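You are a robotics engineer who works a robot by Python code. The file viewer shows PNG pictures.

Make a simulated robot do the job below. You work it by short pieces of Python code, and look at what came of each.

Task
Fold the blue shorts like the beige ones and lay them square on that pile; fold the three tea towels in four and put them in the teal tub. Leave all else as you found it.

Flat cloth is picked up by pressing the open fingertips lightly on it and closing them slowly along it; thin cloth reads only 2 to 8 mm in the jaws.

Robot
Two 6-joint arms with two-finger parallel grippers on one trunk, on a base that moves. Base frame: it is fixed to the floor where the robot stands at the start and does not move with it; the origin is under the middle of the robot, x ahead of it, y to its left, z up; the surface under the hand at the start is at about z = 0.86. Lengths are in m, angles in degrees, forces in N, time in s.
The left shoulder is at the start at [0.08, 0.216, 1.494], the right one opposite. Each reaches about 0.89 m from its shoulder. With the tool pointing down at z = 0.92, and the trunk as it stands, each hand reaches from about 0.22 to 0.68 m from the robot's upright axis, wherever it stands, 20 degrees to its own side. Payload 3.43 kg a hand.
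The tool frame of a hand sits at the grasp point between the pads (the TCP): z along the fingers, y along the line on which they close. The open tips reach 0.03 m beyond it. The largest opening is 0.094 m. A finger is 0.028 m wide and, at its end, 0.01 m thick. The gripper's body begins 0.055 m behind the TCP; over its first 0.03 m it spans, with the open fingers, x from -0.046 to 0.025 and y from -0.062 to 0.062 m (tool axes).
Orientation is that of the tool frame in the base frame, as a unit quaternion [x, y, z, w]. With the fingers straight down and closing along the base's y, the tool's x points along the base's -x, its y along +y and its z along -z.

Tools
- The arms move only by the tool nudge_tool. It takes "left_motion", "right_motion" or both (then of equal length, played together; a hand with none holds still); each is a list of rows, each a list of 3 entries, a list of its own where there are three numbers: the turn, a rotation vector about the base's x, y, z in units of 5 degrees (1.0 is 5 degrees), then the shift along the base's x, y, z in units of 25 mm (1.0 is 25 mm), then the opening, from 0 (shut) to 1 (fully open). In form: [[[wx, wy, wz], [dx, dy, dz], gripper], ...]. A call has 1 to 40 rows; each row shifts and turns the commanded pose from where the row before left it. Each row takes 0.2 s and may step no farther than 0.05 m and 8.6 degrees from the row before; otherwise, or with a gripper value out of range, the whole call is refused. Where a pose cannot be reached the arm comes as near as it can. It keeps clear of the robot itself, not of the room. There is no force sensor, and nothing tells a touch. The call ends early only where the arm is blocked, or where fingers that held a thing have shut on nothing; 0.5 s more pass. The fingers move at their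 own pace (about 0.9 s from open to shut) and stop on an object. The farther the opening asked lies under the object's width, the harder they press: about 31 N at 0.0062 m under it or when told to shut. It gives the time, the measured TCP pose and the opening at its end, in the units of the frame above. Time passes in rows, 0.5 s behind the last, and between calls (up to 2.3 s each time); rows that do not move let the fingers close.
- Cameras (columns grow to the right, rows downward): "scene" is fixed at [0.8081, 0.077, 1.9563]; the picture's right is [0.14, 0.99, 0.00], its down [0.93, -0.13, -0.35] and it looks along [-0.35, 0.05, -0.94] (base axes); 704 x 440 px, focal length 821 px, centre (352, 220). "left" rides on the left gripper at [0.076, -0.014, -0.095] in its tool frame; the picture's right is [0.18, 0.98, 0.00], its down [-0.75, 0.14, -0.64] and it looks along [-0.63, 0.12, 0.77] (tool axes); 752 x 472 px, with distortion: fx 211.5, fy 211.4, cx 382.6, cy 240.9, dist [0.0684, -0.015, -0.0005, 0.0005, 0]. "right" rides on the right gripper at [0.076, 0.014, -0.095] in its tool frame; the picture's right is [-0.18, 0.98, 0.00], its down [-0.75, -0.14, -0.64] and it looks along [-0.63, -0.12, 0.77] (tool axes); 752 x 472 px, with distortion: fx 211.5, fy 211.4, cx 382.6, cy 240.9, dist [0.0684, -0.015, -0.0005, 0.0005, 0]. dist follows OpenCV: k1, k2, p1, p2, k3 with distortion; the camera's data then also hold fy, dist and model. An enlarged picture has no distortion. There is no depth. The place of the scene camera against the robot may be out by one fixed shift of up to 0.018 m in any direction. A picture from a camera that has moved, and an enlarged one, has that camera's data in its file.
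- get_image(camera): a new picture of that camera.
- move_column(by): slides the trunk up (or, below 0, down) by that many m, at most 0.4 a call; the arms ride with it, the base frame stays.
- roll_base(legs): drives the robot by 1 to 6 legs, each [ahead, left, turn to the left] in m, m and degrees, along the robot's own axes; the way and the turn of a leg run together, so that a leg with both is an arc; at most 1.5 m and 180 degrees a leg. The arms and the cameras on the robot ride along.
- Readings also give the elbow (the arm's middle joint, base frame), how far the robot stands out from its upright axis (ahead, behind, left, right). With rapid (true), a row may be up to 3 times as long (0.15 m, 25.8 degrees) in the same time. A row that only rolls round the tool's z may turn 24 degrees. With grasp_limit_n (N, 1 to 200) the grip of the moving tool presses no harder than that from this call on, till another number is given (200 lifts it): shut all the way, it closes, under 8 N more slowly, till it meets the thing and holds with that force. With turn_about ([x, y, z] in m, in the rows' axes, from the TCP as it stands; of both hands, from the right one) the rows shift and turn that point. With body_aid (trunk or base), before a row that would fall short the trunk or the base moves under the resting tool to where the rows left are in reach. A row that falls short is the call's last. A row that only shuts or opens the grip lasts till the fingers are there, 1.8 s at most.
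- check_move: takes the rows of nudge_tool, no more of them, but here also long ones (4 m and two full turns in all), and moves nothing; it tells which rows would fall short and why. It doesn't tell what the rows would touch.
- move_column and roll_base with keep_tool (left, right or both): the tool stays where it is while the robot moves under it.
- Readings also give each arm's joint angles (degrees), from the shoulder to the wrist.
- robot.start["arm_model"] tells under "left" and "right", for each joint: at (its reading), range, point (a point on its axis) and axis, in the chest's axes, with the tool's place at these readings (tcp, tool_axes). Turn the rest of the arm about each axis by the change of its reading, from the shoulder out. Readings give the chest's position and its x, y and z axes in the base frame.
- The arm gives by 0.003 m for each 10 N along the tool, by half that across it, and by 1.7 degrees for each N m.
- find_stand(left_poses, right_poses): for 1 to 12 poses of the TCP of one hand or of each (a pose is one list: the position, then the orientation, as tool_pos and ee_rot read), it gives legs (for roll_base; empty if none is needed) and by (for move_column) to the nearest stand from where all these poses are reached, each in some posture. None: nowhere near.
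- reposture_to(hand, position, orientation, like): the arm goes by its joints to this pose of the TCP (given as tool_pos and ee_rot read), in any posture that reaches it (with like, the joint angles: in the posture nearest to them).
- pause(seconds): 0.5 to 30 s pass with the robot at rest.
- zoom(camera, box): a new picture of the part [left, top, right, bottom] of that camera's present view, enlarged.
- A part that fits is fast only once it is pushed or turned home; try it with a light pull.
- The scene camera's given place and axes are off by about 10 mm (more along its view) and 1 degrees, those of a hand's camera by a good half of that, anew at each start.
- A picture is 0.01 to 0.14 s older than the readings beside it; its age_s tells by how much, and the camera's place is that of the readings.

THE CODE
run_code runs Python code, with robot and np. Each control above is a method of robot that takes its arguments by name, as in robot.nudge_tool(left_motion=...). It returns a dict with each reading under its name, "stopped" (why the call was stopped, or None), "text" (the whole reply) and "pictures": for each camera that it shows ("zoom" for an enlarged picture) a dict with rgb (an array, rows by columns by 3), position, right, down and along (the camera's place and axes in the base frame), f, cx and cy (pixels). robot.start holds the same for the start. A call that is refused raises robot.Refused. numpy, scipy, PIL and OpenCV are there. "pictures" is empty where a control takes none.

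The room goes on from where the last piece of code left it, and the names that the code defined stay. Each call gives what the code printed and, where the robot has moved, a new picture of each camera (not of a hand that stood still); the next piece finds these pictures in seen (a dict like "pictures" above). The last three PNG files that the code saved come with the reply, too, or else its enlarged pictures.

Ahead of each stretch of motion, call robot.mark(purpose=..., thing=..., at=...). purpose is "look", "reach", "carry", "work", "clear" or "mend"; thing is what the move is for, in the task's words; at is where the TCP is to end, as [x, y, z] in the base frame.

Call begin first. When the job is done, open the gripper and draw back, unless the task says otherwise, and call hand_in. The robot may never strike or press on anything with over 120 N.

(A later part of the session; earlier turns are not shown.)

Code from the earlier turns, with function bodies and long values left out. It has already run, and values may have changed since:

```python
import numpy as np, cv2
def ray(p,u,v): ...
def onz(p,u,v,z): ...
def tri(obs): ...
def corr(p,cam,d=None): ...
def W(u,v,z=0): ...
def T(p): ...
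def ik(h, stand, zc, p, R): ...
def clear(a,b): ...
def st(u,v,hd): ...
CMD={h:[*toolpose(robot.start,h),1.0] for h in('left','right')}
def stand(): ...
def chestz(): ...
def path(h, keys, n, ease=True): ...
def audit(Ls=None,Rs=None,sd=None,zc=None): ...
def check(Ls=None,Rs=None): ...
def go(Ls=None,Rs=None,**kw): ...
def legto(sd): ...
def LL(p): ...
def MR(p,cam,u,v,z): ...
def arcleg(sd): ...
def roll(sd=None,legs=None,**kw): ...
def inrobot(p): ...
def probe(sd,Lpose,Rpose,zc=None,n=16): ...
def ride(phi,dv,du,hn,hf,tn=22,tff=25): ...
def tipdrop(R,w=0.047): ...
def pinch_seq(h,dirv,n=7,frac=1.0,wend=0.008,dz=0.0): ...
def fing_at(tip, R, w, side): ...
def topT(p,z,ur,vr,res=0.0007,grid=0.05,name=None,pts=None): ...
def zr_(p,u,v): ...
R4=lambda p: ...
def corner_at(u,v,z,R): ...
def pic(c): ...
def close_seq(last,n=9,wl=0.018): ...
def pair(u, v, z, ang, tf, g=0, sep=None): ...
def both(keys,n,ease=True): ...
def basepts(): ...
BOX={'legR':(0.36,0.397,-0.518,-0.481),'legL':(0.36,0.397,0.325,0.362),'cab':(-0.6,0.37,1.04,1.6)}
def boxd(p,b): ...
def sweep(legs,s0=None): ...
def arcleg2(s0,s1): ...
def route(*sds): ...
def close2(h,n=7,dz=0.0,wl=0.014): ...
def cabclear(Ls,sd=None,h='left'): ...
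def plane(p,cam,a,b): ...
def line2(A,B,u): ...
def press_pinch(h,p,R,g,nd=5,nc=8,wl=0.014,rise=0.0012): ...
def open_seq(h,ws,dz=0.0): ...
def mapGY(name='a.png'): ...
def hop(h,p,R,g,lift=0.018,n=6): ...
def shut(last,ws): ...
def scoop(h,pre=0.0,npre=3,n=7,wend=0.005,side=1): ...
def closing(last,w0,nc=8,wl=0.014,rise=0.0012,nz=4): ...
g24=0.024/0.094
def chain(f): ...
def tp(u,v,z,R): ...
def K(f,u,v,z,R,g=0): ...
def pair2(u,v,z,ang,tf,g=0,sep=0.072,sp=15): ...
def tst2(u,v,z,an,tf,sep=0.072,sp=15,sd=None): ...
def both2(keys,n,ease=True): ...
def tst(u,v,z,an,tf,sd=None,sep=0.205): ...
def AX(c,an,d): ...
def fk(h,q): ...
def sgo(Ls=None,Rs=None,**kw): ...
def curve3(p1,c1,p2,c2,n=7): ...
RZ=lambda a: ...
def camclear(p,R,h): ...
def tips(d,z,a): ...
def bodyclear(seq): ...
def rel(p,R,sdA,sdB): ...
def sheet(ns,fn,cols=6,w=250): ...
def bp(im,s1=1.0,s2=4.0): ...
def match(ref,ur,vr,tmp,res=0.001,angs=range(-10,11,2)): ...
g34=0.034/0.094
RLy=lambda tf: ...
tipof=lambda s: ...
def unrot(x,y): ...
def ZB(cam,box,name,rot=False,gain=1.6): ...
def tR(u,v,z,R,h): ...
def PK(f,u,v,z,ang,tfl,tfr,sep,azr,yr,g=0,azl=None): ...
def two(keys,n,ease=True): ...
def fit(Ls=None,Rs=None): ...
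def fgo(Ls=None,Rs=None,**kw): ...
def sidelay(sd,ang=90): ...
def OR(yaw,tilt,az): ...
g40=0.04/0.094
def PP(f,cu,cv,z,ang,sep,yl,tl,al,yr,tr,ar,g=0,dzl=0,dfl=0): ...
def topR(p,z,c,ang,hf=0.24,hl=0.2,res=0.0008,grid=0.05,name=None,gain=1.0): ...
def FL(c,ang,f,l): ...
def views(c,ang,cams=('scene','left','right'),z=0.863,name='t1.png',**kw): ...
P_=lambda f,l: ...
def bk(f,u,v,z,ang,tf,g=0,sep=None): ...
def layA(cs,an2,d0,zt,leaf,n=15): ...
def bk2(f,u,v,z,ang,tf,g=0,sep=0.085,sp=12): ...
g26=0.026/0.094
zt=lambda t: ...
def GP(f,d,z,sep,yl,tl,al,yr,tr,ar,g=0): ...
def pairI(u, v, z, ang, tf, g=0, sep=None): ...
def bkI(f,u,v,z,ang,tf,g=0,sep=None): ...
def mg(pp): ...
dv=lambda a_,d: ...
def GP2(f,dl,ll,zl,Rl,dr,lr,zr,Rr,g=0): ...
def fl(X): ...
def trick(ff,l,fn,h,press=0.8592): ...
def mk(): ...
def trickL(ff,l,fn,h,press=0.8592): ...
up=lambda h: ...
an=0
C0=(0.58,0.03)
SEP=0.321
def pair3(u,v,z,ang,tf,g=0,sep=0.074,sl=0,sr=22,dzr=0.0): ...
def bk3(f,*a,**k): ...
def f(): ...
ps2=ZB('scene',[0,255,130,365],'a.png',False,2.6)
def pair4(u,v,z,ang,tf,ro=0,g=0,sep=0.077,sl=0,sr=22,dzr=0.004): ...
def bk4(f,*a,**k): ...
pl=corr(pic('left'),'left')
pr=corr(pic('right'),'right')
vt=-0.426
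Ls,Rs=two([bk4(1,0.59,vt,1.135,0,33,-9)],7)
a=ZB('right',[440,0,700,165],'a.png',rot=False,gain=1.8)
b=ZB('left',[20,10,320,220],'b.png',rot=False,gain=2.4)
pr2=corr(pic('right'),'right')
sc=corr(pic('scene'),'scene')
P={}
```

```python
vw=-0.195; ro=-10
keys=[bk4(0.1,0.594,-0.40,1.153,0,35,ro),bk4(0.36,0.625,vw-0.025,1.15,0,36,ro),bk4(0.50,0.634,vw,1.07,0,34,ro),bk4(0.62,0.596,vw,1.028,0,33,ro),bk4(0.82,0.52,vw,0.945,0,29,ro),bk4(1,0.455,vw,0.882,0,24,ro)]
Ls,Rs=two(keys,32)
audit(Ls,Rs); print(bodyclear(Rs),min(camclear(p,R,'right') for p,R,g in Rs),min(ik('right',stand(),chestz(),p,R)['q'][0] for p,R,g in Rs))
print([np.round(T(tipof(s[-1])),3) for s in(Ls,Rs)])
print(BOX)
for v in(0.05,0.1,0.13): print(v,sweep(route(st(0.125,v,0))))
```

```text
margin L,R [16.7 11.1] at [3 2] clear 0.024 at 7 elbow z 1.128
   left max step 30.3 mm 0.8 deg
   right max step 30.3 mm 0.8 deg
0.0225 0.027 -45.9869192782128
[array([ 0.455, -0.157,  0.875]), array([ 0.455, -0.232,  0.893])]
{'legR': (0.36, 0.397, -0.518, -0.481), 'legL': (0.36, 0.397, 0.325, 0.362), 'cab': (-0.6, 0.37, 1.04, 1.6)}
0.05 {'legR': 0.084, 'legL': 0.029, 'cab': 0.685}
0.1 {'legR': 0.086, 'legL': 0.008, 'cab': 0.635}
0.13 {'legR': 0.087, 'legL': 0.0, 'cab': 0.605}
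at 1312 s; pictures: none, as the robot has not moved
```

```python
vw=-0.203
keys=[bk4(0.1,0.594,-0.40,1.153,0,35,ro),bk4(0.36,0.625,vw-0.02,1.15,0,36,ro),bk4(0.50,0.636,vw,1.072,0,34,ro),bk4(0.62,0.598,vw,1.03,0,33,ro),bk4(0.82,0.522,vw,0.947,0,29,ro),bk4(1,0.457,vw,0.884,0,24,ro)]
Ls,Rs=two(keys,32)
audit(Ls,Rs); print(bodyclear(Rs),min(camclear(p,R,'right') for p,R,g in Rs))
robot.mark(purpose='mend',thing='white checked tea towel: set aside while the grey one is refolded',at=LL(Ls[-1][0]))
r=fgo(Ls,Rs)
views((0.55,vw),0,z=0.87,hf=0.16,hl=0.13,res=0.0006,gain=1.0,grid=0.025)
```

```text
margin L,R [16.7 11.1] at [3 2] clear 0.024 at 7 elbow z 1.128
   left max step 30.0 mm 0.8 deg
   right max step 30.0 mm 0.8 deg
0.0153 0.029
t 1318.9 stopped: None | stand [ 0.0583 -0.2621] -8.0 zc 1.4918
   left [ 0.444  -0.1619  0.9045] w 0.0091 err mm [-0.6 -1.6  0.2] 0.2 q [-11.0, -23.6, 0.0, 110.2, 0.9, -60.6, -69.0]
   right [ 0.4446 -0.2492  0.9217] w 0.0052 err mm [-0.9 -2.4  0.1] 0.5 q [-44.9, -5.0, 0.0, 97.7, -2.8, -66.5, -59.5]
at 1319 s; pictures: scene, right, left, t1.png
```

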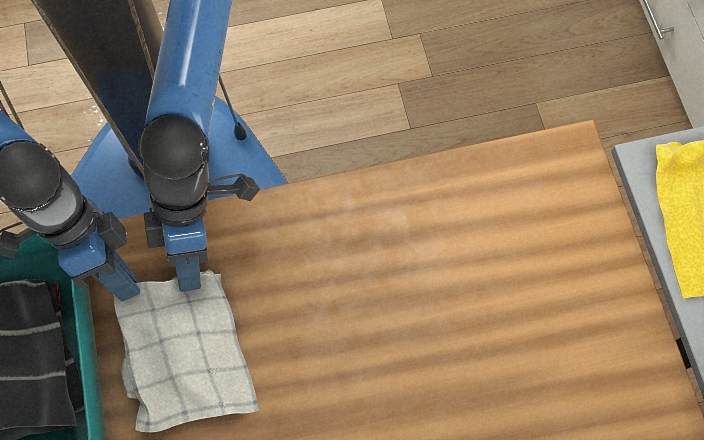

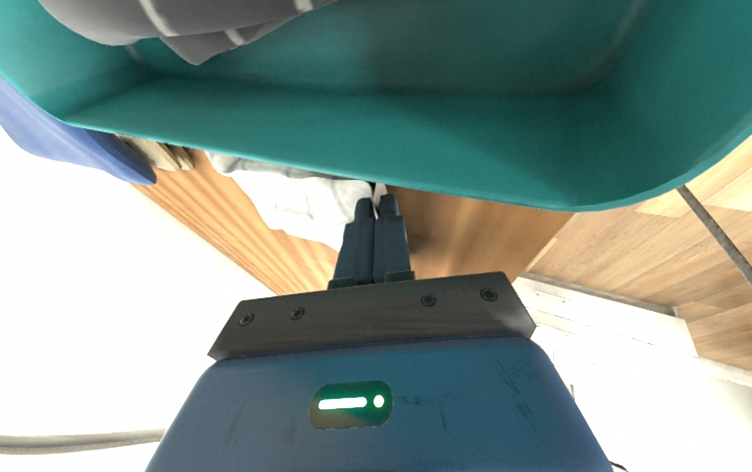

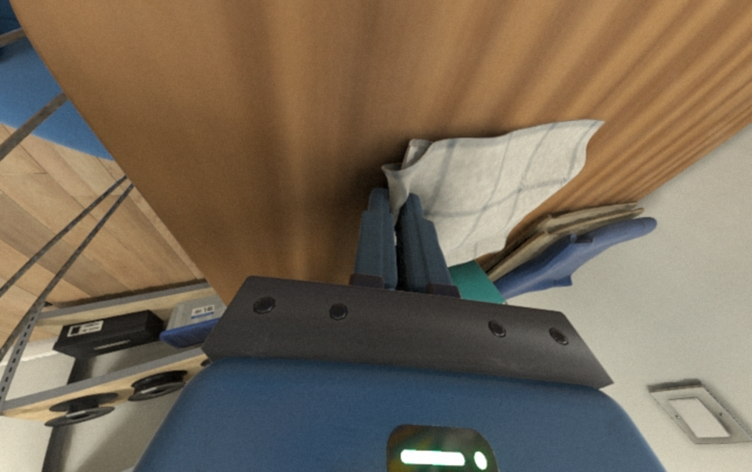

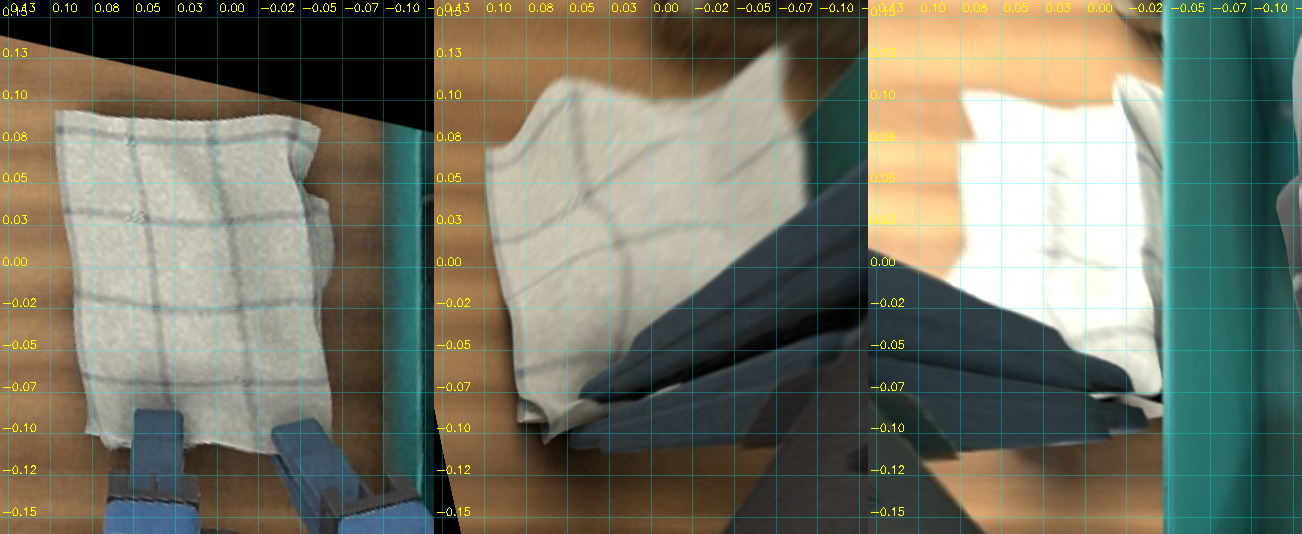

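```python
ps=ZB('scene',[95,345,275,440],'c.png',False,1.15)
b=ZB('left',[370,90,630,250],'b.png',rot=False,gain=1.4)
a=ZB('right',[190,130,410,250],'a.png',rot=True,gain=0.85)
```

```text
at 1319 s; pictures: c.png, b.png, a.png
```

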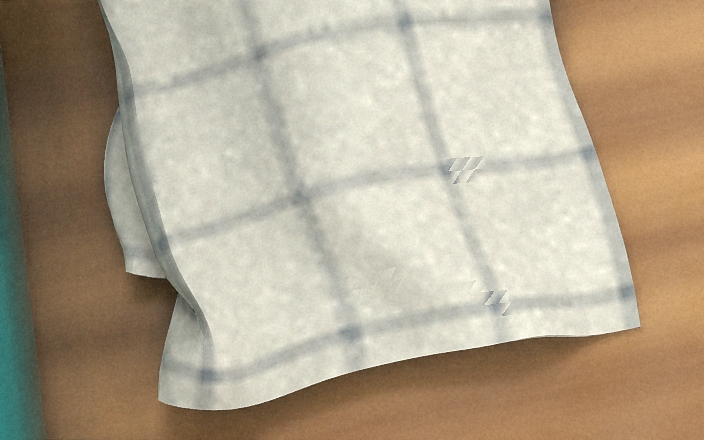

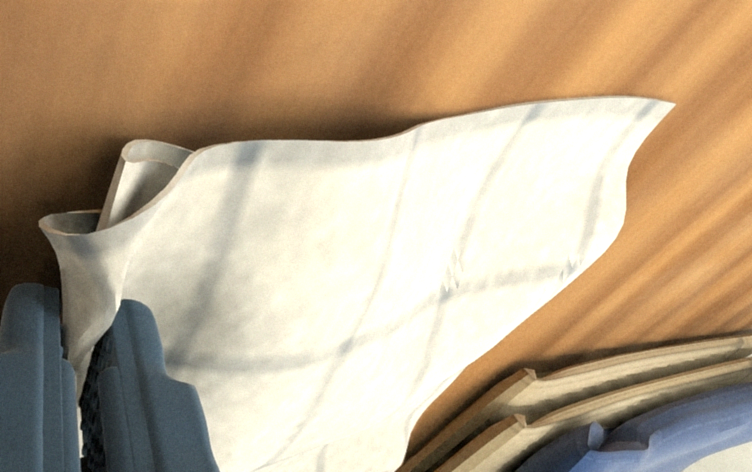

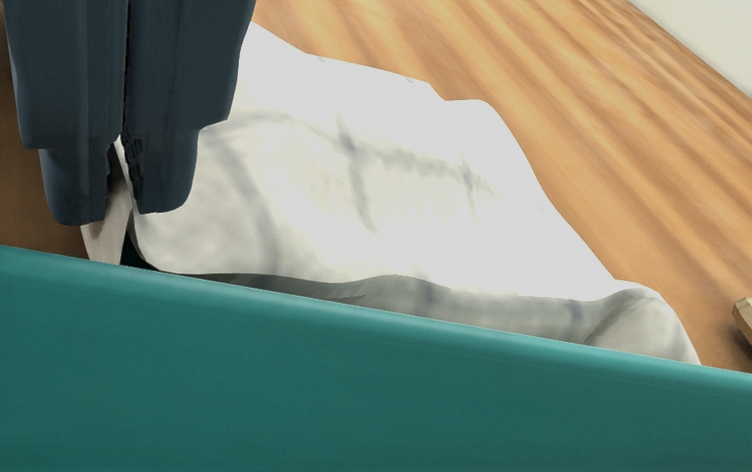

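```python
WHITE=(tuple(CMD['left']),tuple(CMD['right']))
pL,RL,_=CMD['left']; pR,RR,_=CMD['right']
Ls=[(pL,RL,x) for x in(0.2,g26,g26)]; Rs=[(pR,RR,x) for x in(0.16,g24,g24)]
def f():
    CMD['left']=list(Ls[-1]); CMD['right']=list(Rs[-1])
    k1=bk4(0.2,0.437,vw,0.917,0,20,ro,g26,sep=0.08); k2=bk4(0.42,0.43,vw-0.01,0.975,0,15,ro,g34,sep=0.085)
    return two([k1,k2,bk2(0.8,0.43,-0.395,0.985,0,10,g40,0.087),bk2(1,0.428,-0.422,0.945,0,8,g40,0.087)],20)
a_,b_=chain(f); Ls+=a_; Rs+=b_
audit(Ls,Rs); print(bodyclear(Ls),bodyclear(Rs),min(camclear(p,R,'right') for p,R,g in Rs),min(camclear(p,R,'left') for p,R,g in Ls),min(ik('left',stand(),chestz(),p,R)['q'][0] for p,R,g in Ls))
print([tuple(np.round(T(tipof(x))[1:],3)) for x in Rs])
```

```text
margin L,R [18.9 13.3] at [17 18] clear 0.025 at 0 elbow z 1.128
   left max step 38.8 mm 1.4 deg
   right max step 39.5 mm 1.4 deg
0.0776 0.0153 0.029 0.095 -41.71477839297875
[(np.float64(-0.24), np.float64(0.895)), (np.float64(-0.24), np.float64(0.895)), (np.float64(-0.24), np.float64(0.895)), (np.float64(-0.24), np.float64(0.898)), (np.float64(-0.24), np.float64(0.903)), (np.float64(-0.24), np.float64(0.91)), (np.float64(-0.241), np.float64(0.918)), (np.float64(-0.242), np.float64(0.928)), (np.float64(-0.244), np.float64(0.944)), (np.float64(-0.246), np.float64(0.965)), (np.float64(-0.25), np.float64(0.982)), (np.float64(-0.257), np.float64(0.986)), (np.float64(-0.277), np.float64(0.986)), (np.float64(-0.311), np.float64(0.986)), (np.float64(-0.351), np.float64(0.986)), (np.float64(-0.389), np.float64(0.986)), (np.float64(-0.419), np.float64(0.985)), (np.float64(-0.438), np.float64(0.985)), (np.float64(-0.448), np.float64(0.981)), (np.float64(-0.456), np.float64(0.973)), (np.float64(-0.461), np.float64(0.962)), (np.float64(-0.464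), np.float64(0.953)), (np.float64(-0.466), np.float64(0.945))]
at 1319 s; pictures: none, as the robot has not moved
```

```python
robot.mark(purpose='mend',thing='dark grey tea towel: reach its fold to refold it',at=LL(Ls[-1][0]))
r=fgo(Ls,Rs)
b=ZB('left',[290,70,510,230],'b.png',rot=True,gain=2.2)
a=ZB('right',[260,70,480,230],'a.png',rot=True,gain=1.5)
ps=ZB('scene',[0,260,280,440],'c.png',False,1.3)
```

```text
t 1324.3 stopped: None | stand [ 0.0583 -0.2622] -8.0 zc 1.4918
   left [ 0.4233 -0.3742  0.9742] w 0.039 err mm [-0.4 -2.   0.1] 0.4 q [-41.9, -0.4, 0.0, 104.9, 1.3, -90.2, -40.7]
   right [ 0.4234 -0.4742  0.9738] w 0.0393 err mm [-0.2 -2.5 -0.3] 0.4 q [-2.8, -10.4, 0.0, 114.8, 12.8, -97.1, -93.7]
at 1324 s; pictures: scene, right, left, b.png, a.png, c.png
```

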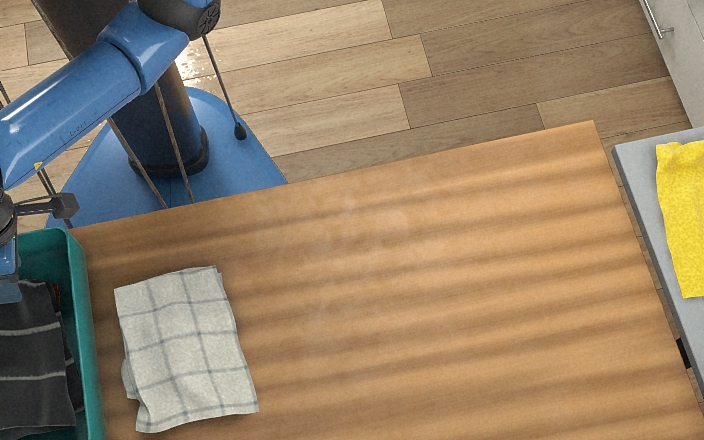

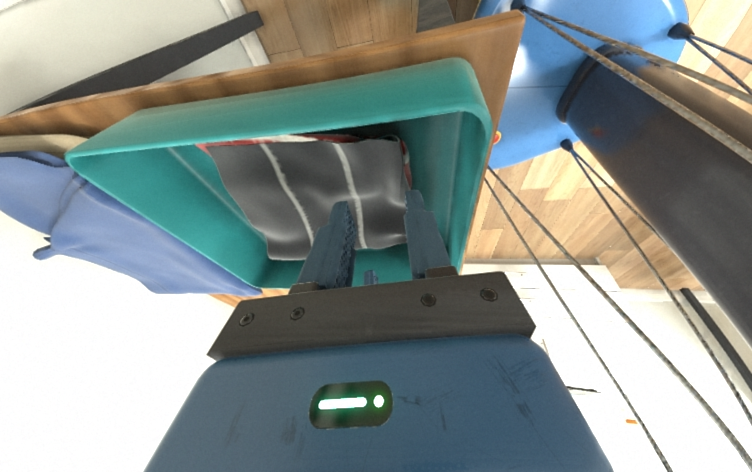

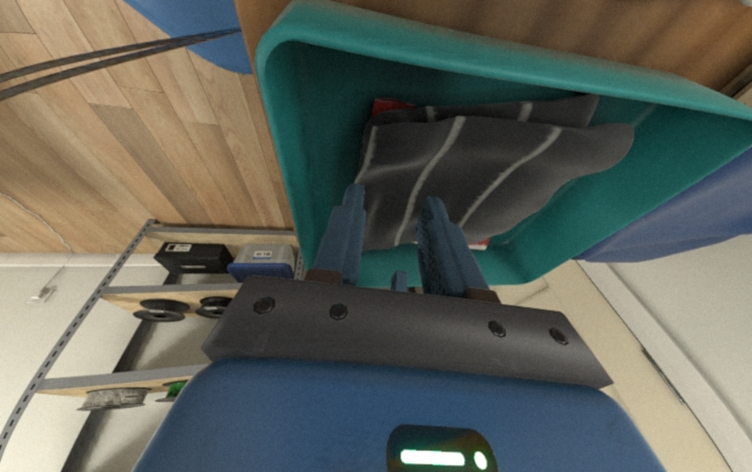

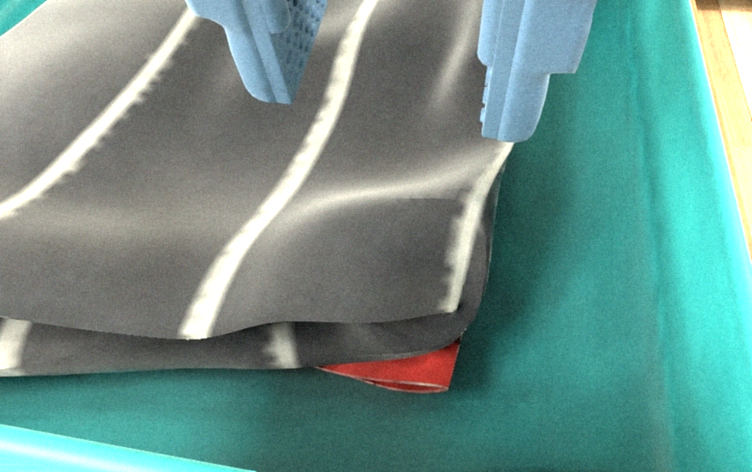

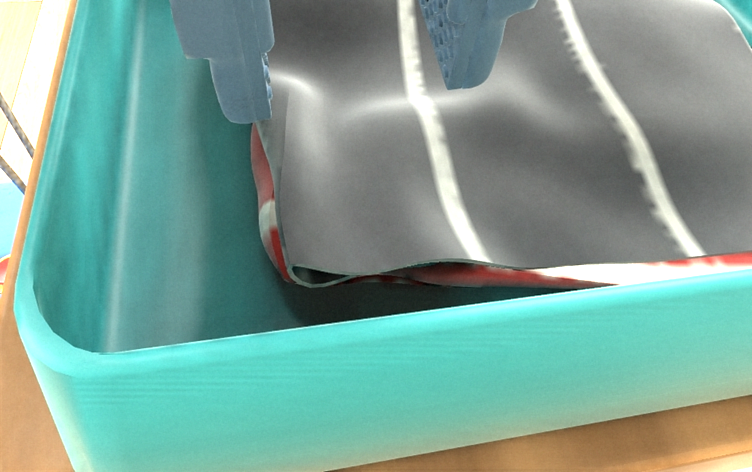

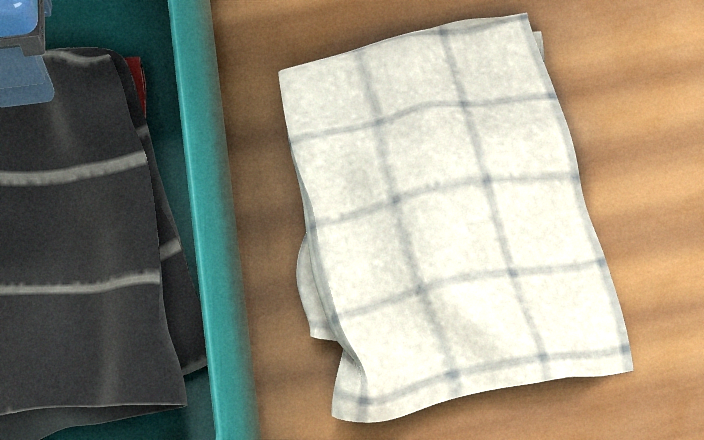

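```python
U_=unrot
for nm,obs in [('stripe left end',[(b,*U_(452,310)),(ps,108,57)]),('red corner',[(b,*U_(448,390)),(ps,141,57)]),('s2 left end',[(b,*U_(195,337)),(ps,146,158)]),('bottom leaf stripe',[(b,*U_(287,366)),(ps,148,130)])]:
    X,e=tri(obs); print(nm,np.round(T(X),4),np.round(e,4))
pl3=corr(pic('left'),'left'); pr3=corr(pic('right'),'right')
# red fold as seen by the right camera, cut with planes v=const
for px in[(258,140),(268,215),(288,280)]:
    d=ray(a,*U_(*px)); o=T(a['position']); dd=T(a['position']+d)-o
    print(px,[np.round(o+dd*(v-o[1])/dd[1],3) for v in(-0.44,-0.46,-0.48,-0.495)])
views((0.45,-0.4135),0,z=0.90,hf=0.09,hl=0.12,res=0.0005,gain=1.7,grid=0.025)
```

```text
stripe left end [ 0.4167 -0.3569  0.8845] [0.0002 0.0002]
red corner [ 0.4166 -0.3427  0.8738] [0.0003 0.0003]
s2 left end [ 0.4786 -0.3419  0.8852] [0.0002 0.0002]
bottom leaf stripe [ 0.4586 -0.3436  0.8711] [0.0002 0.0002]
(258, 140) [array([ 0.41 , -0.44 ,  0.876]), array([ 0.408, -0.46 ,  0.903]), array([ 0.405, -0.48 ,  0.929]), array([ 0.404, -0.495,  0.948])]
(268, 215) [array([ 0.416, -0.44 ,  0.831]), array([ 0.412, -0.46 ,  0.864]), array([ 0.409, -0.48 ,  0.897]), array([ 0.407, -0.495,  0.921])]
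(288, 280) [array([ 0.427, -0.44 ,  0.78 ]), array([ 0.422, -0.46 ,  0.821]), array([ 0.417, -0.48 ,  0.861]), array([ 0.413, -0.495,  0.891])]
at 1324 s; pictures: t1.png
```

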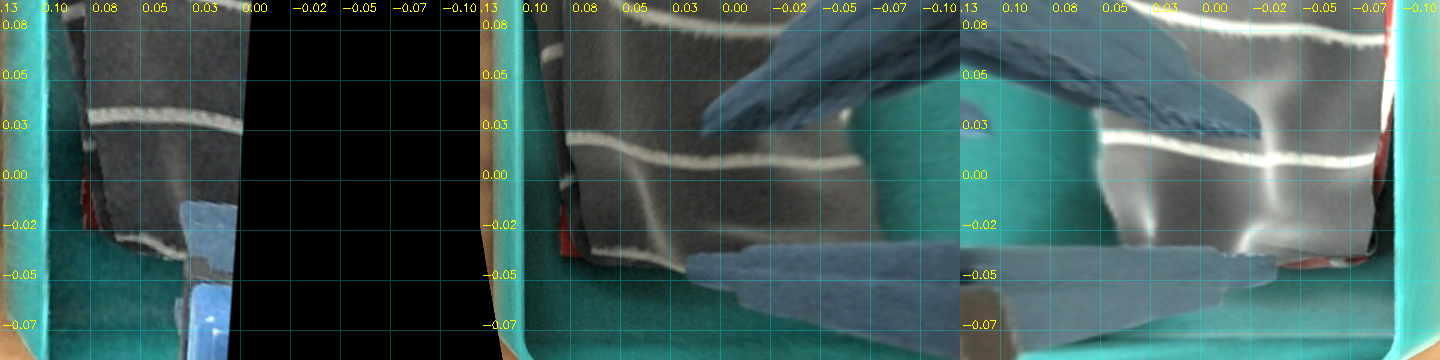

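```python
for x in curve3(ps2,[(180,110),(160,117),(135,121),(112,113),(90,106),(40,110),(0,120)],b,[U_(*q) for q in[(452,310),(458,270),(463,235),(470,205),(487,178),(510,145),(520,120)]],n=7): print(np.round(x[0],4),x[1])
print()
for x in curve3(ps2,[(240,277),(180,290),(120,303),(60,311),(0,312)],b,[U_(*q) for q in[(195,337),(212,290),(235,250),(275,205),(315,155),(338,95),(350,40),(368,0)]],n=7): print(np.round(x[0],4),x[1])
print()
for x in curve3(a,[U_(*q) for q in[(480,258),(455,215),(437,160),(420,100),(410,50),(405,0)]],pl,[(196,187),(180,155),(165,125),(155,95),(143,68),(131,48)],n=6): print(np.round(x[0],4),x[1])
b2=ZB('left',[335,95,415,205],'b.png',rot=True,gain=2.6)
```

```text
[ 0.4164 -0.3554  0.8867] 0.0003
[ 0.4166 -0.3627  0.8844] 0.0
[ 0.4165 -0.3708  0.885 ] 0.0001
[ 0.4149 -0.3755  0.8929] 0.0001
[ 0.4125 -0.3811  0.8973] 0.0
[ 0.407  -0.4005  0.8894] 0.0002
[ 0.4046 -0.4168  0.881 ] 0.0001

[ 0.4783 -0.3415  0.8858] 0.0004
[ 0.4787 -0.3539  0.8866] 0.0002
[ 0.4776 -0.3686  0.8834] 0.0002
[ 0.4756 -0.3841  0.8771] 0.0003
[ 0.4733 -0.3984  0.8732] 0.0001
[ 0.471  -0.4121  0.8725] 0.0005
[ 0.4694 -0.4238  0.8756] 0.0003

[ 0.4635 -0.4944  0.891 ] 0.0018
[ 0.4632 -0.4808  0.8892] 0.0001
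[ 0.4654 -0.4588  0.8844] 0.0
[ 0.4681 -0.4314  0.8813] 0.0001
[ 0.4722 -0.404   0.8788] 0.0
[ 0.4786 -0.3725  0.8774] 0.0
at 1324 s; pictures: b.png
```

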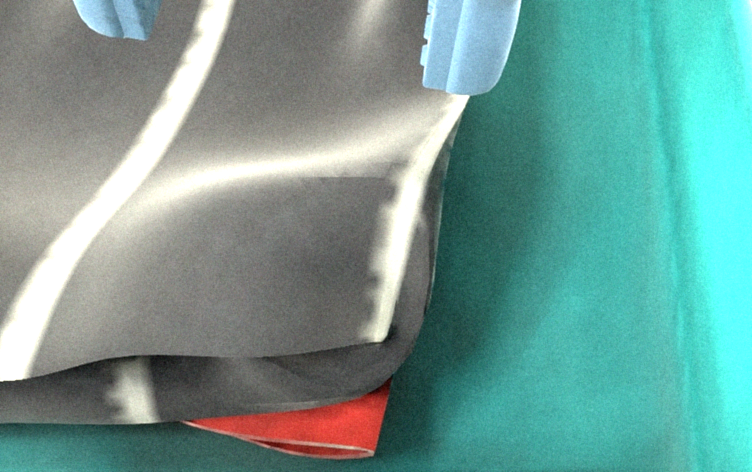

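```python
def LH(u,z,tf,g,v=-0.383): return pair2(u,v-0.0435,z,0,tf,g,0.087,12)[0]
def RH(u,z,tf,g,v=-0.470): return pair2(u,v+0.0435,z,0,tf,g,0.087,12)[1]
Ls=path('left',[(0.6,*LH(0.419,0.905,4,g40)),(1,*LH(0.418,0.882,3,g40))],7)
ws=[0.04,0.034,0.028,0.022,0.016,0.012,0,0,0,0]
for i,w in enumerate(ws): Ls.append(LH(0.418-0.006*min(1,i/5),0.882,3,w/0.094))
def f():
    CMD['left']=list(Ls[-1]); return path('left',[(1,*LH(0.418,0.922,6,0))],5)
Ls+=chain(f)
Rs=path('right',[(1,*RH(0.42,0.945,6,g40))],7); Rs+=[Rs[-1]]*(len(Ls)-7)
audit(Ls,Rs); print(bodyclear(Ls),min(camclear(p,R,'left') for p,R,g in Ls))
robot.mark(purpose='mend',thing='dark grey tea towel: grip its fold',at=LL(LH(0.412,0.882,3,0)[0]))
r=fgo(Ls,Rs)
b=ZB('left',[290,70,510,230],'b.png',rot=True,gain=2.2)
a=ZB('right',[290,100,470,240],'a.png',rot=True,gain=1.5)
```

```text
margin L,R [25.6 15.2] at [0 6] clear 0.035 at 0 elbow z 1.129
   left max step 11.4 mm 1.1 deg
   right max step 1.5 mm 0.4 deg
0.0211 0.037
t 1329.5 stopped: None | stand [ 0.0583 -0.2621] -8.0 zc 1.4918
   left [ 0.4143 -0.3786  0.9512] w 0.0021 err mm [-0.4 -1.9  0. ] 0.1 q [-42.4, -0.4, 0.0, 101.0, 2.9, -87.5, -39.9]
   right [ 0.4168 -0.4789  0.9735] w 0.0393 err mm [ 0.1 -2.6 -0.7] 0.2 q [-1.8, -10.0, 0.0, 114.6, 13.0, -99.8, -94.2]
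at 1330 s; pictures: scene, right, left, b.png, a.png
```

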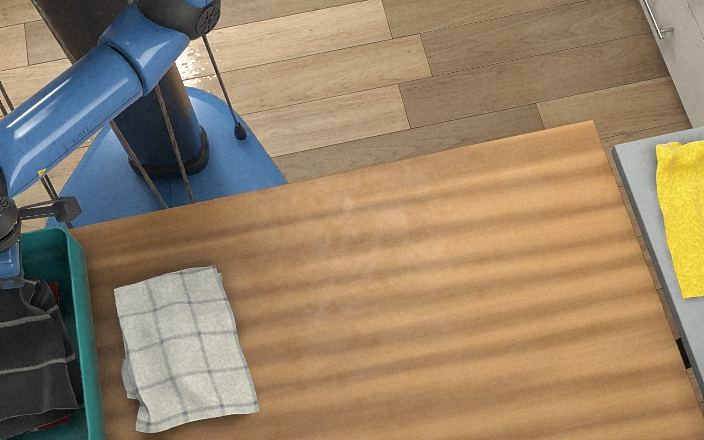

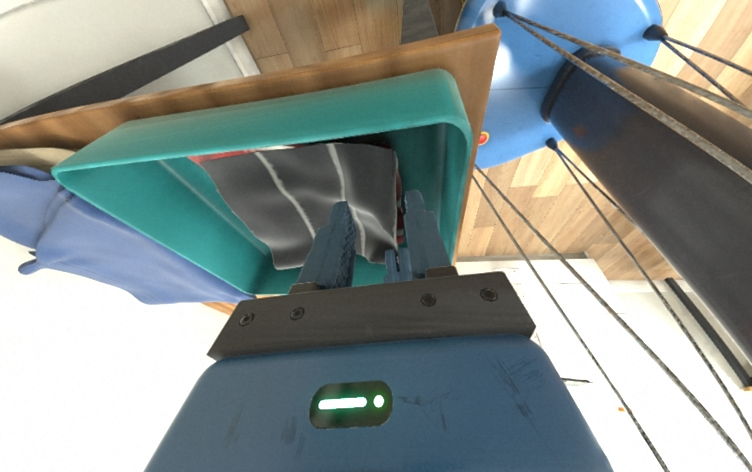

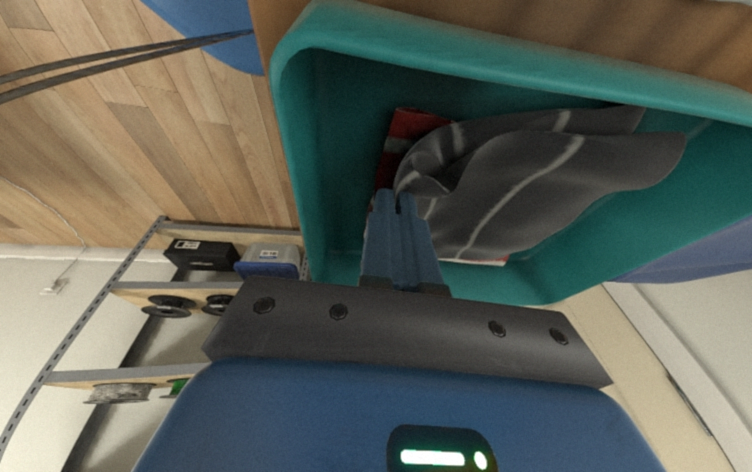

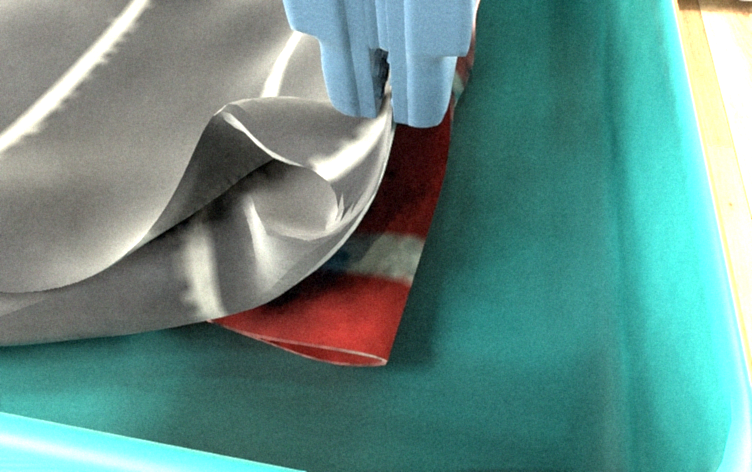

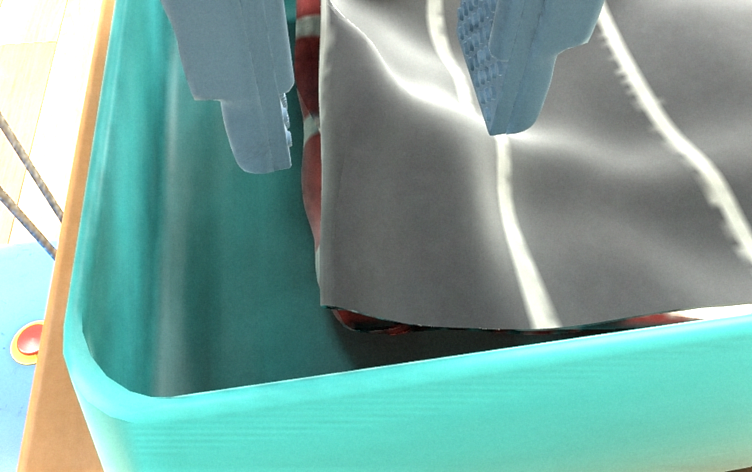

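```python
for px in[(322,304),(321,200),(321,100),(321,10)]:
    d=ray(a,*U_(*px)); o=T(a['position']); dd=T(a['position']+d)-o
    print(px,[np.round(o+dd*(z-o[2])/dd[2],3) for z in(0.90,0.91,0.92,0.93,0.94)])
pl3=corr(pic('left'),'left')
b2=ZB('left',[400,180,530,280],'b.png',rot=True,gain=2.6)
X,e=tri([(a,*U_(543,326)),(pl3,465,259)]); print(np.round(T(X),3),e)
```

```text
(322, 304) [array([ 0.406, -0.494,  0.9  ]), array([ 0.405, -0.499,  0.91 ]), array([ 0.404, -0.505,  0.92 ]), array([ 0.403, -0.511,  0.93 ]), array([ 0.402, -0.516,  0.94 ])]
(321, 200) [array([ 0.409, -0.466,  0.9  ]), array([ 0.408, -0.474,  0.91 ]), array([ 0.407, -0.481,  0.92 ]), array([ 0.406, -0.488,  0.93 ]), array([ 0.405, -0.496,  0.94 ])]
(321, 100) [array([ 0.414, -0.431,  0.9  ]), array([ 0.412, -0.441,  0.91 ]), array([ 0.411, -0.451,  0.92 ]), array([ 0.409, -0.46 ,  0.93 ]), array([ 0.408, -0.47 ,  0.94 ])]
(321, 10) [array([ 0.419, -0.389,  0.9  ]), array([ 0.417, -0.402,  0.91 ]), array([ 0.415, -0.414,  0.92 ]), array([ 0.413, -0.427,  0.93 ]), array([ 0.412, -0.439,  0.94 ])]
[ 0.494 -0.481  0.886] [0.0333666628842369, 0.03336666288423705]
at 1330 s; pictures: b.png
```

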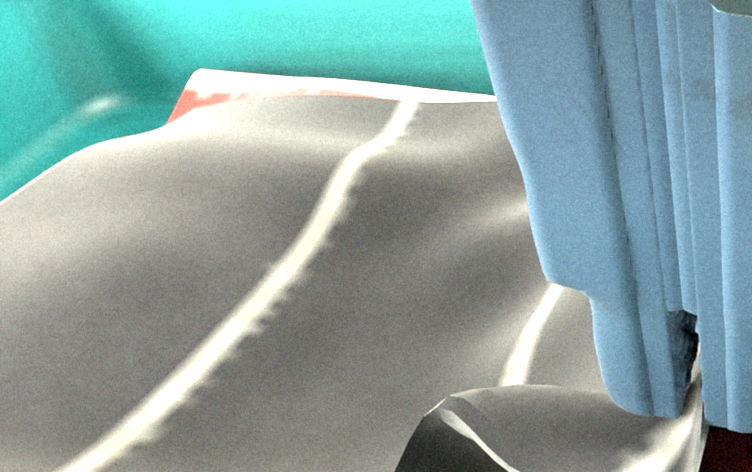

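```python
Rs=path('right',[(0.6,*RH(0.418,0.915,6,g40)),(1,*RH(0.417,0.896,6,g40))],6)
for i,w in enumerate(ws): Rs.append(RH(0.417-0.008*min(1,i/5),0.896,6,w/0.094))
Ls=[tuple(CMD['left'])]*len(Rs)
def f():
    CMD['right']=list(Rs[-1]); return path('left',[(1,*LH(0.425,0.95,8,0))],6),path('right',[(1,*RH(0.423,0.945,8,0))],6)
a_,b_=chain(f); Ls+=a_; Rs+=b_
audit(Ls,Rs); print(bodyclear(Rs),min(camclear(p,R,'right') for p,R,g in Rs))
robot.mark(purpose='mend',thing='dark grey tea towel: grip its fold with the second hand',at=LL(RH(0.409,0.896,6,0)[0]))
r=fgo(Ls,Rs)
a=ZB('right',[250,100,470,250],'a.png',rot=True,gain=1.5)
```

```text
margin L,R [24.1 16.3] at [21  0] clear 0.035 at 2 elbow z 1.129
   left max step 5.8 mm 0.4 deg
   right max step 10.3 mm 0.4 deg
0.0321 0.063
t 1339.3 stopped: None | stand [ 0.0583 -0.2621] -8.0 zc 1.4918
   left [ 0.4204 -0.3786  0.98  ] w 0.0021 err mm [-0.4 -1.9  0.9] 0.3 q [-42.4, 0.0, 0.0, 105.5, 1.7, -91.4, -40.1]
   right [ 0.4187 -0.4788  0.9734] w 0.0029 err mm [ 0.  -2.6 -0.7] 0.4 q [-1.7, -10.9, 0.0, 115.3, 13.2, -97.6, -94.6]
at 1339 s; pictures: scene, right, left, a.png
```

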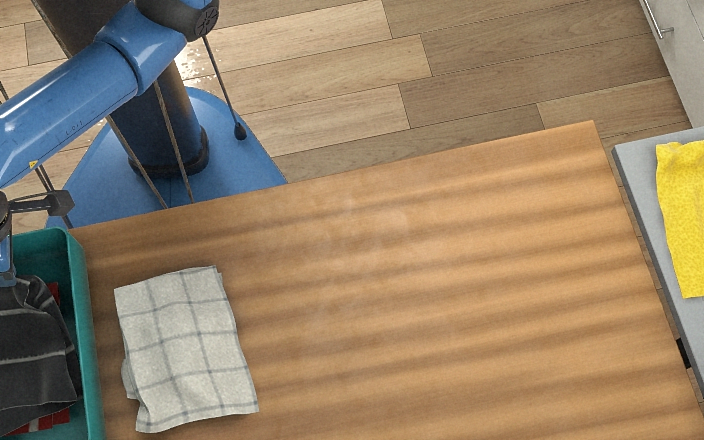

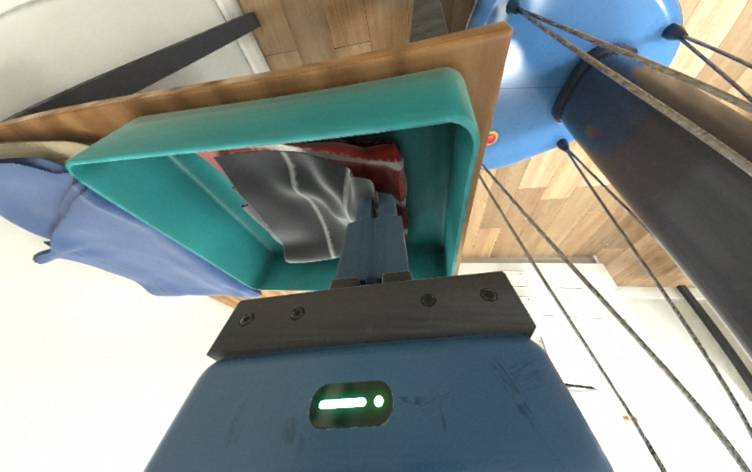

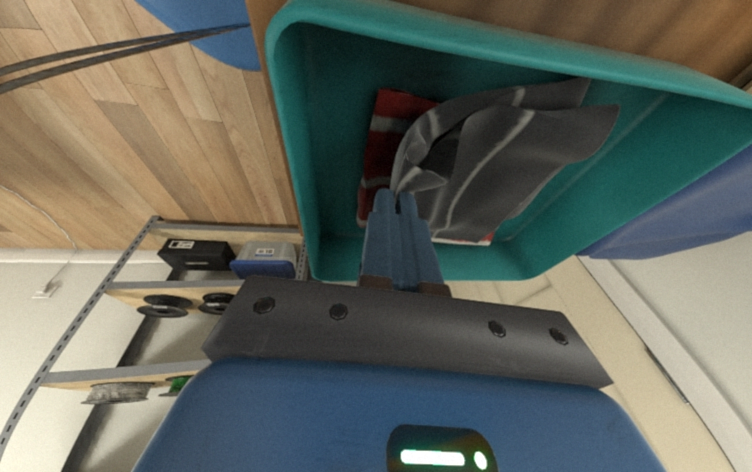

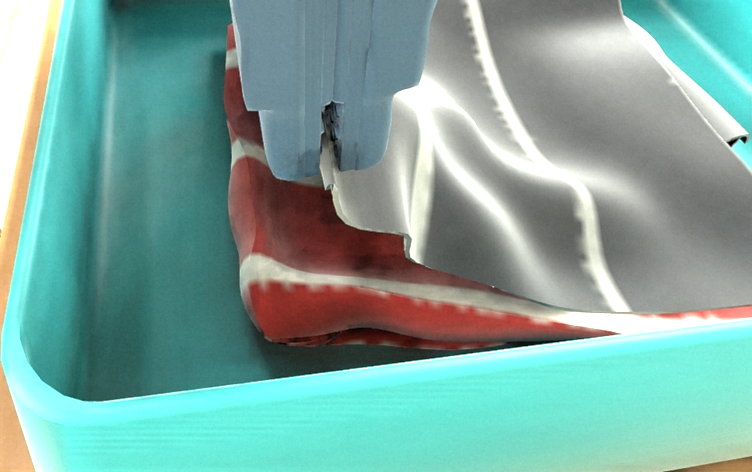

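```python
vt=-0.4265
Ls,Rs=two([bk2(0.3,0.49,vt,1.01,0,22,0,0.087),bk2(0.65,0.565,vt+0.005,1.10,0,34,0,0.087),bk2(1,0.60,vt+0.02,1.195,0,44,0,0.087)],16)
audit(Ls,Rs)
robot.mark(purpose='mend',thing='dark grey tea towel: out of the tub to refold it',at=LL(Ls[-1][0]))
r=fgo(Ls,Rs)
a=ZB('right',[340,0,720,250],'a.png',rot=False,gain=1.4)
b=ZB('left',[60,0,440,250],'b.png',rot=False,gain=2.0)
```

```text
margin L,R [20.2 17.3] at [15 15] clear 0.035 at 6 elbow z 1.128
   left max step 26.2 mm 3.0 deg
   right max step 26.0 mm 3.0 deg
t 1342.9 stopped: None | stand [ 0.0583 -0.2621] -8.0 zc 1.4918
   left [ 0.5796 -0.3582  1.216 ] w 0.0021 err mm [ 0.1 -1.4 -0.1] 0.1 q [-34.8, 15.0, 0.0, 122.6, -18.1, -95.2, -60.7]
   right [ 0.5798 -0.4581  1.216 ] w 0.0029 err mm [ 0.3 -1.8 -0.1] 0.1 q [-6.3, 10.0, 0.0, 129.8, 13.3, -95.9, -89.9]
at 1344 s; pictures: scene, right, left, a.png, b.png
```

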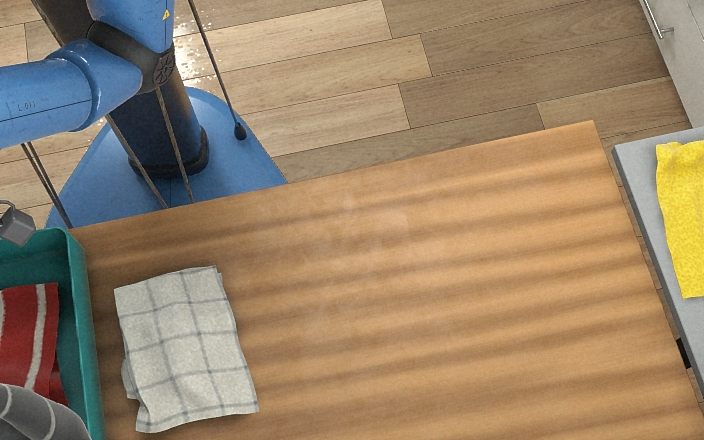

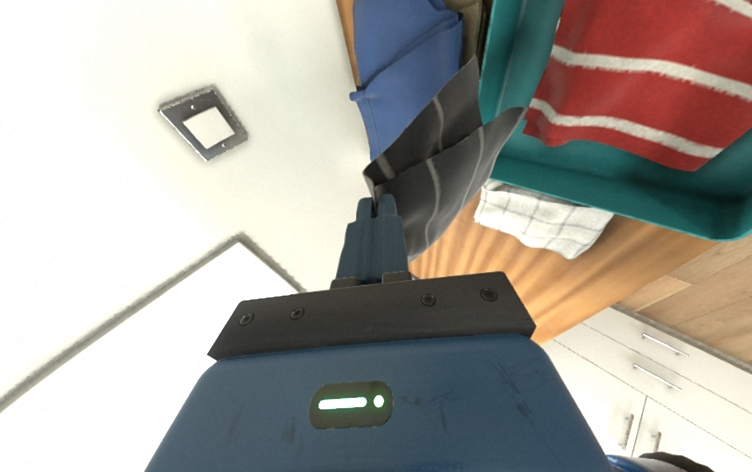

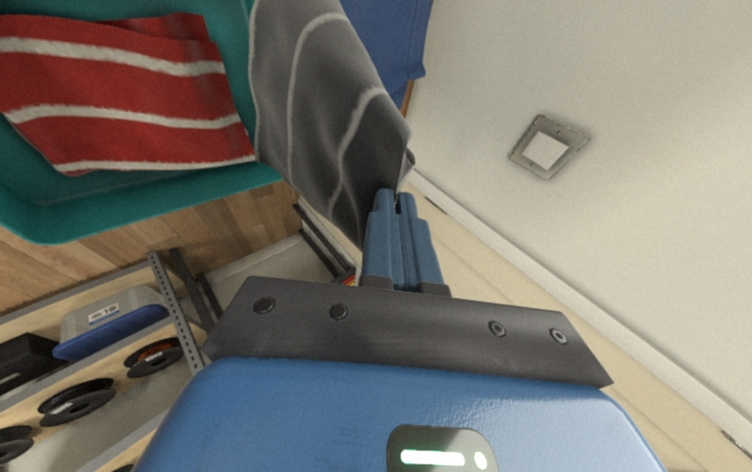

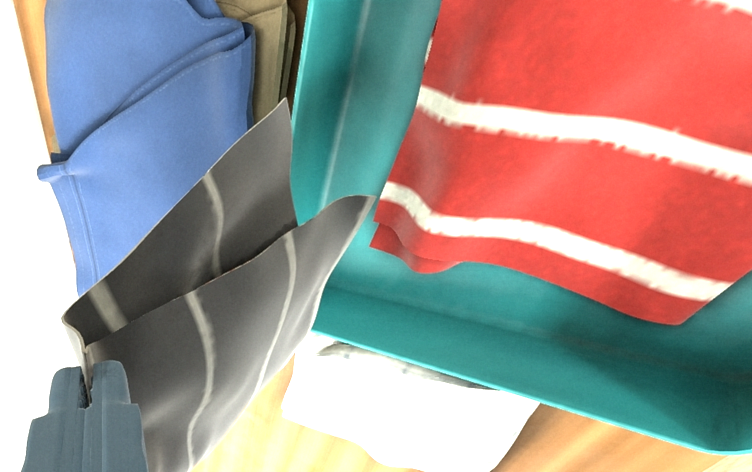

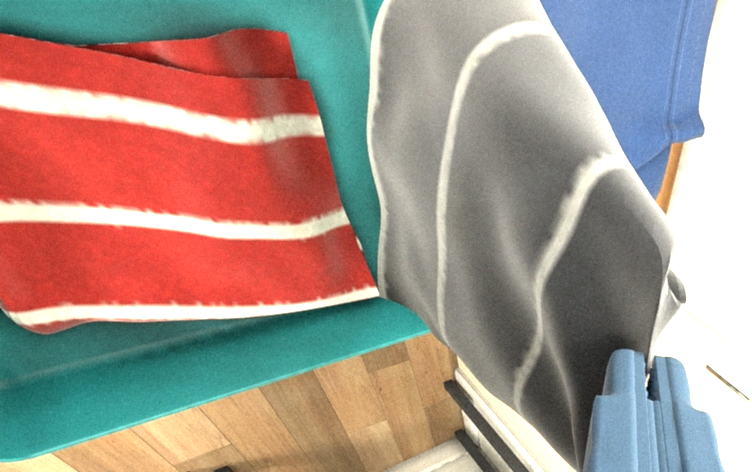

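```python
pl=corr(pic('left'),'left'); pr=corr(pic('right'),'right'); sc=corr(pic('scene'),'scene')
views((0.51,-0.4135),0,z=0.875,hf=0.16,hl=0.14,res=0.0006,gain=1.4,grid=0.025)
X,e=tri([(pl,257,160),(pr,528,109)]); print('near outer corner',np.round(T(X),3),e)
ps=ZB('scene',[0,370,112,440],'c.png',False,1.8)
b2=ZB('left',[230,0,420,120],'b.png',rot=False,gain=1.8)
```

```text
near outer corner [ 0.578 -0.441  0.994] [0.00101298766156264, 0.001012987661562586]
at 1344 s; pictures: t1.png, c.png, b.png
```

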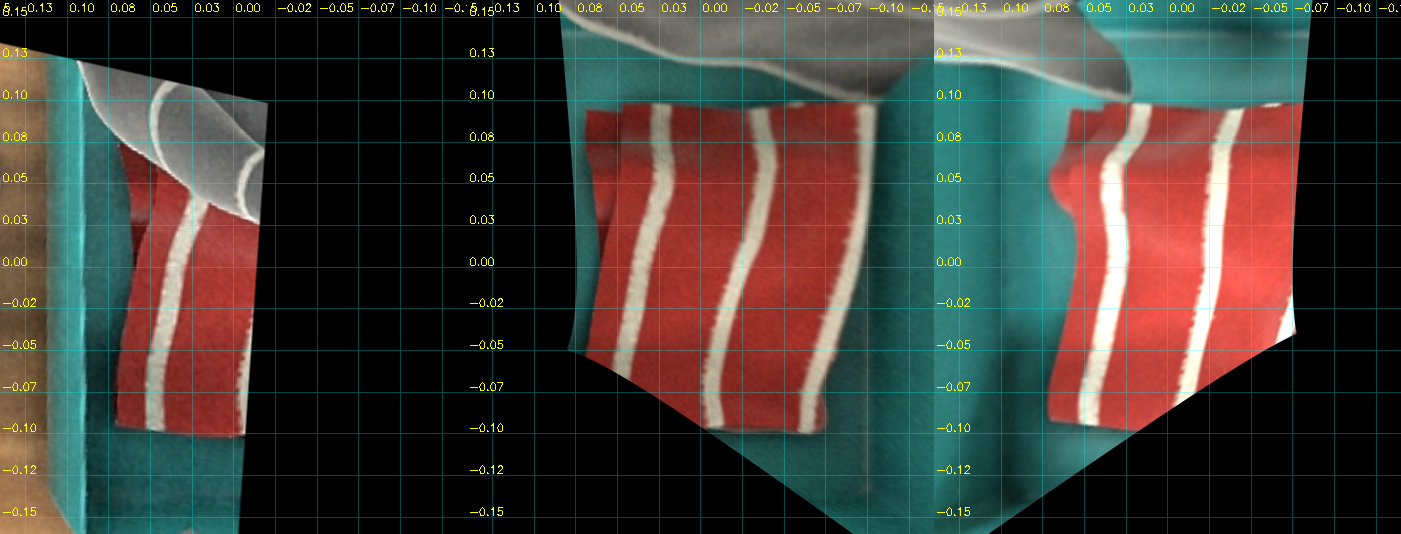

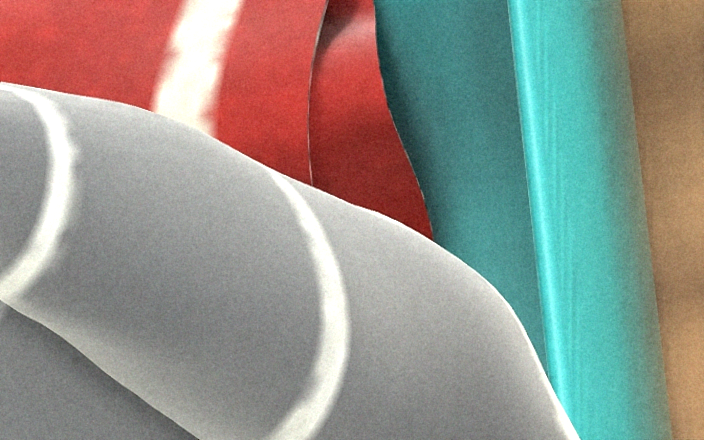

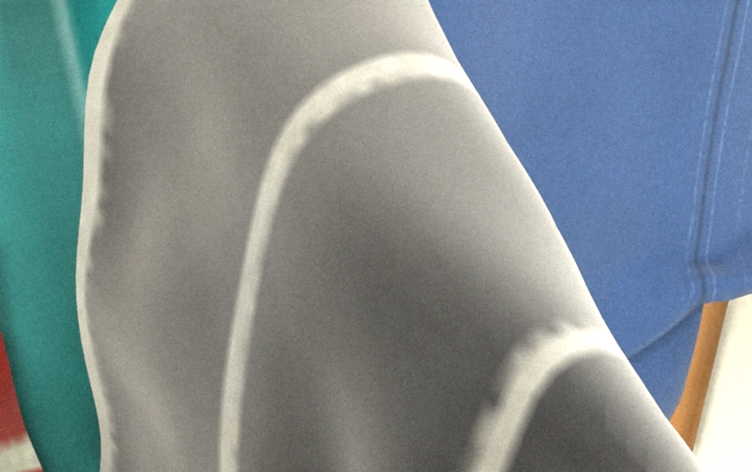

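```python
for u_,v_,h_ in((0.10,0.05,0),(0.10,0.07,0),(0.09,0.08,0),(0.11,0.04,4),(0.12,0.02,6),(0.08,0.1,0)): print(u_,v_,h_,sweep(route(st(u_,v_,h_))))
def test(sd):
    global an,C0,SEP
    an=0;C0=(0.58,0.11); out=[]
    P=[GP(1,0.13,1.19,0.36,-124,36,-10,-52,36,10),GP(1,-0.178,0.874,0.378,-132,10,-20,-46,10,20),GP(1,-0.207,0.868,0.436,-132,2,-20,-46,2,20),bk(1,*AX((0.595,0.128),35,0.08),1.03,35,22),bk(1,*AX((0.595,0.128),35,-0.1),0.88,35,34),bk3(1,0.564,0.105,0.86,-55,0)]
    for l,r_ in P:
        a_=ik('left',sd,1.492,l[1],l[2]); b_=ik('right',sd,1.492,r_[1],r_[2]); out.append((round(float(a_['m'])),round(float(b_['m'])),round(float(a_['q'][0])),round(float(b_['q'][0]))))
    return out
for s_ in((0.10,0.05,0),(0.09,0.08,0),(0.11,0.04,4),(0.12,0.02,6)): print(s_,test(st(*s_)))
```

```text
0.1 0.05 0 {'legR': 0.088, 'legL': 0.051, 'cab': 0.685}
0.1 0.07 0 {'legR': 0.088, 'legL': 0.043, 'cab': 0.665}
0.09 0.08 0 {'legR': 0.089, 'legL': 0.048, 'cab': 0.655}
0.11 0.04 4 {'legR': 0.083, 'legL': 0.056, 'cab': 0.69}
0.12 0.02 6 {'legR': 0.08, 'legL': 0.062, 'cab': 0.707}
0.08 0.1 0 {'legR': 0.09, 'legL': 0.047, 'cab': 0.635}
(0.1, 0.05, 0) [(11, 12, 7, -10), (25, 33, 14, -22), (21, 29, 19, -16), (15, 30, -2, -17), (35, 46, -46, -5), (28, 50, -19, -35)]
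(0.09, 0.08, 0) [(12, 13, 3, -6), (33, 33, 5, -12), (28, 28, 10, -7), (14, 30, -7, -14), (32, 40, -50, 0), (30, 49, -22, -30)]
(0.11, 0.04, 4) [(12, 11, 4, -8), (24, 31, 11, -22), (20, 30, 16, -16), (15, 28, -5, -15), (37, 48, -48, -2), (28, 49, -22, -34)]
(0.12, 0.02, 6) [(11, 9, 4, -9), (19, 30, 15, -27), (15, 30, 19, -22), (15, 27, -4, -15), (37, 49, -46, -4), (28, 49, -22, -36)]
at 1344 s; pictures: none, as the robot has not moved
```

```python
legs=route(st(0.09,0.08,0)); assert min(sweep(legs).values())>0.04
robot.mark(purpose='mend',thing='dark grey tea towel: to the free table',at=LL(W(0.63,0.06,1.216)))
r=roll(legs=legs)
a=ZB('right',[340,0,720,250],'a.png',rot=False,gain=1.3)
ps=ZB('scene',[260,310,468,440],'c.png',False,1.7)
```

```text
legs [[0.008, 0.344, 8.0]]
t 1346.3 stopped: None | stand [0.0906 0.0768] 0.0 zc 1.4918
   left [0.6195 0.0623 1.2159] w 0.0021 err mm [0. 0. 0.] 0.0 q [-34.9, 14.9, 0.0, 122.7, -18.1, -95.2, -60.7]
   right [ 0.6342 -0.0362  1.216 ] w 0.0029 err mm [0. 0. 0.] 0.0 q [-6.3, 10.0, 0.0, 129.8, 13.3, -95.8, -89.9]
at 1348 s; pictures: scene, right, left, a.png, c.png
```

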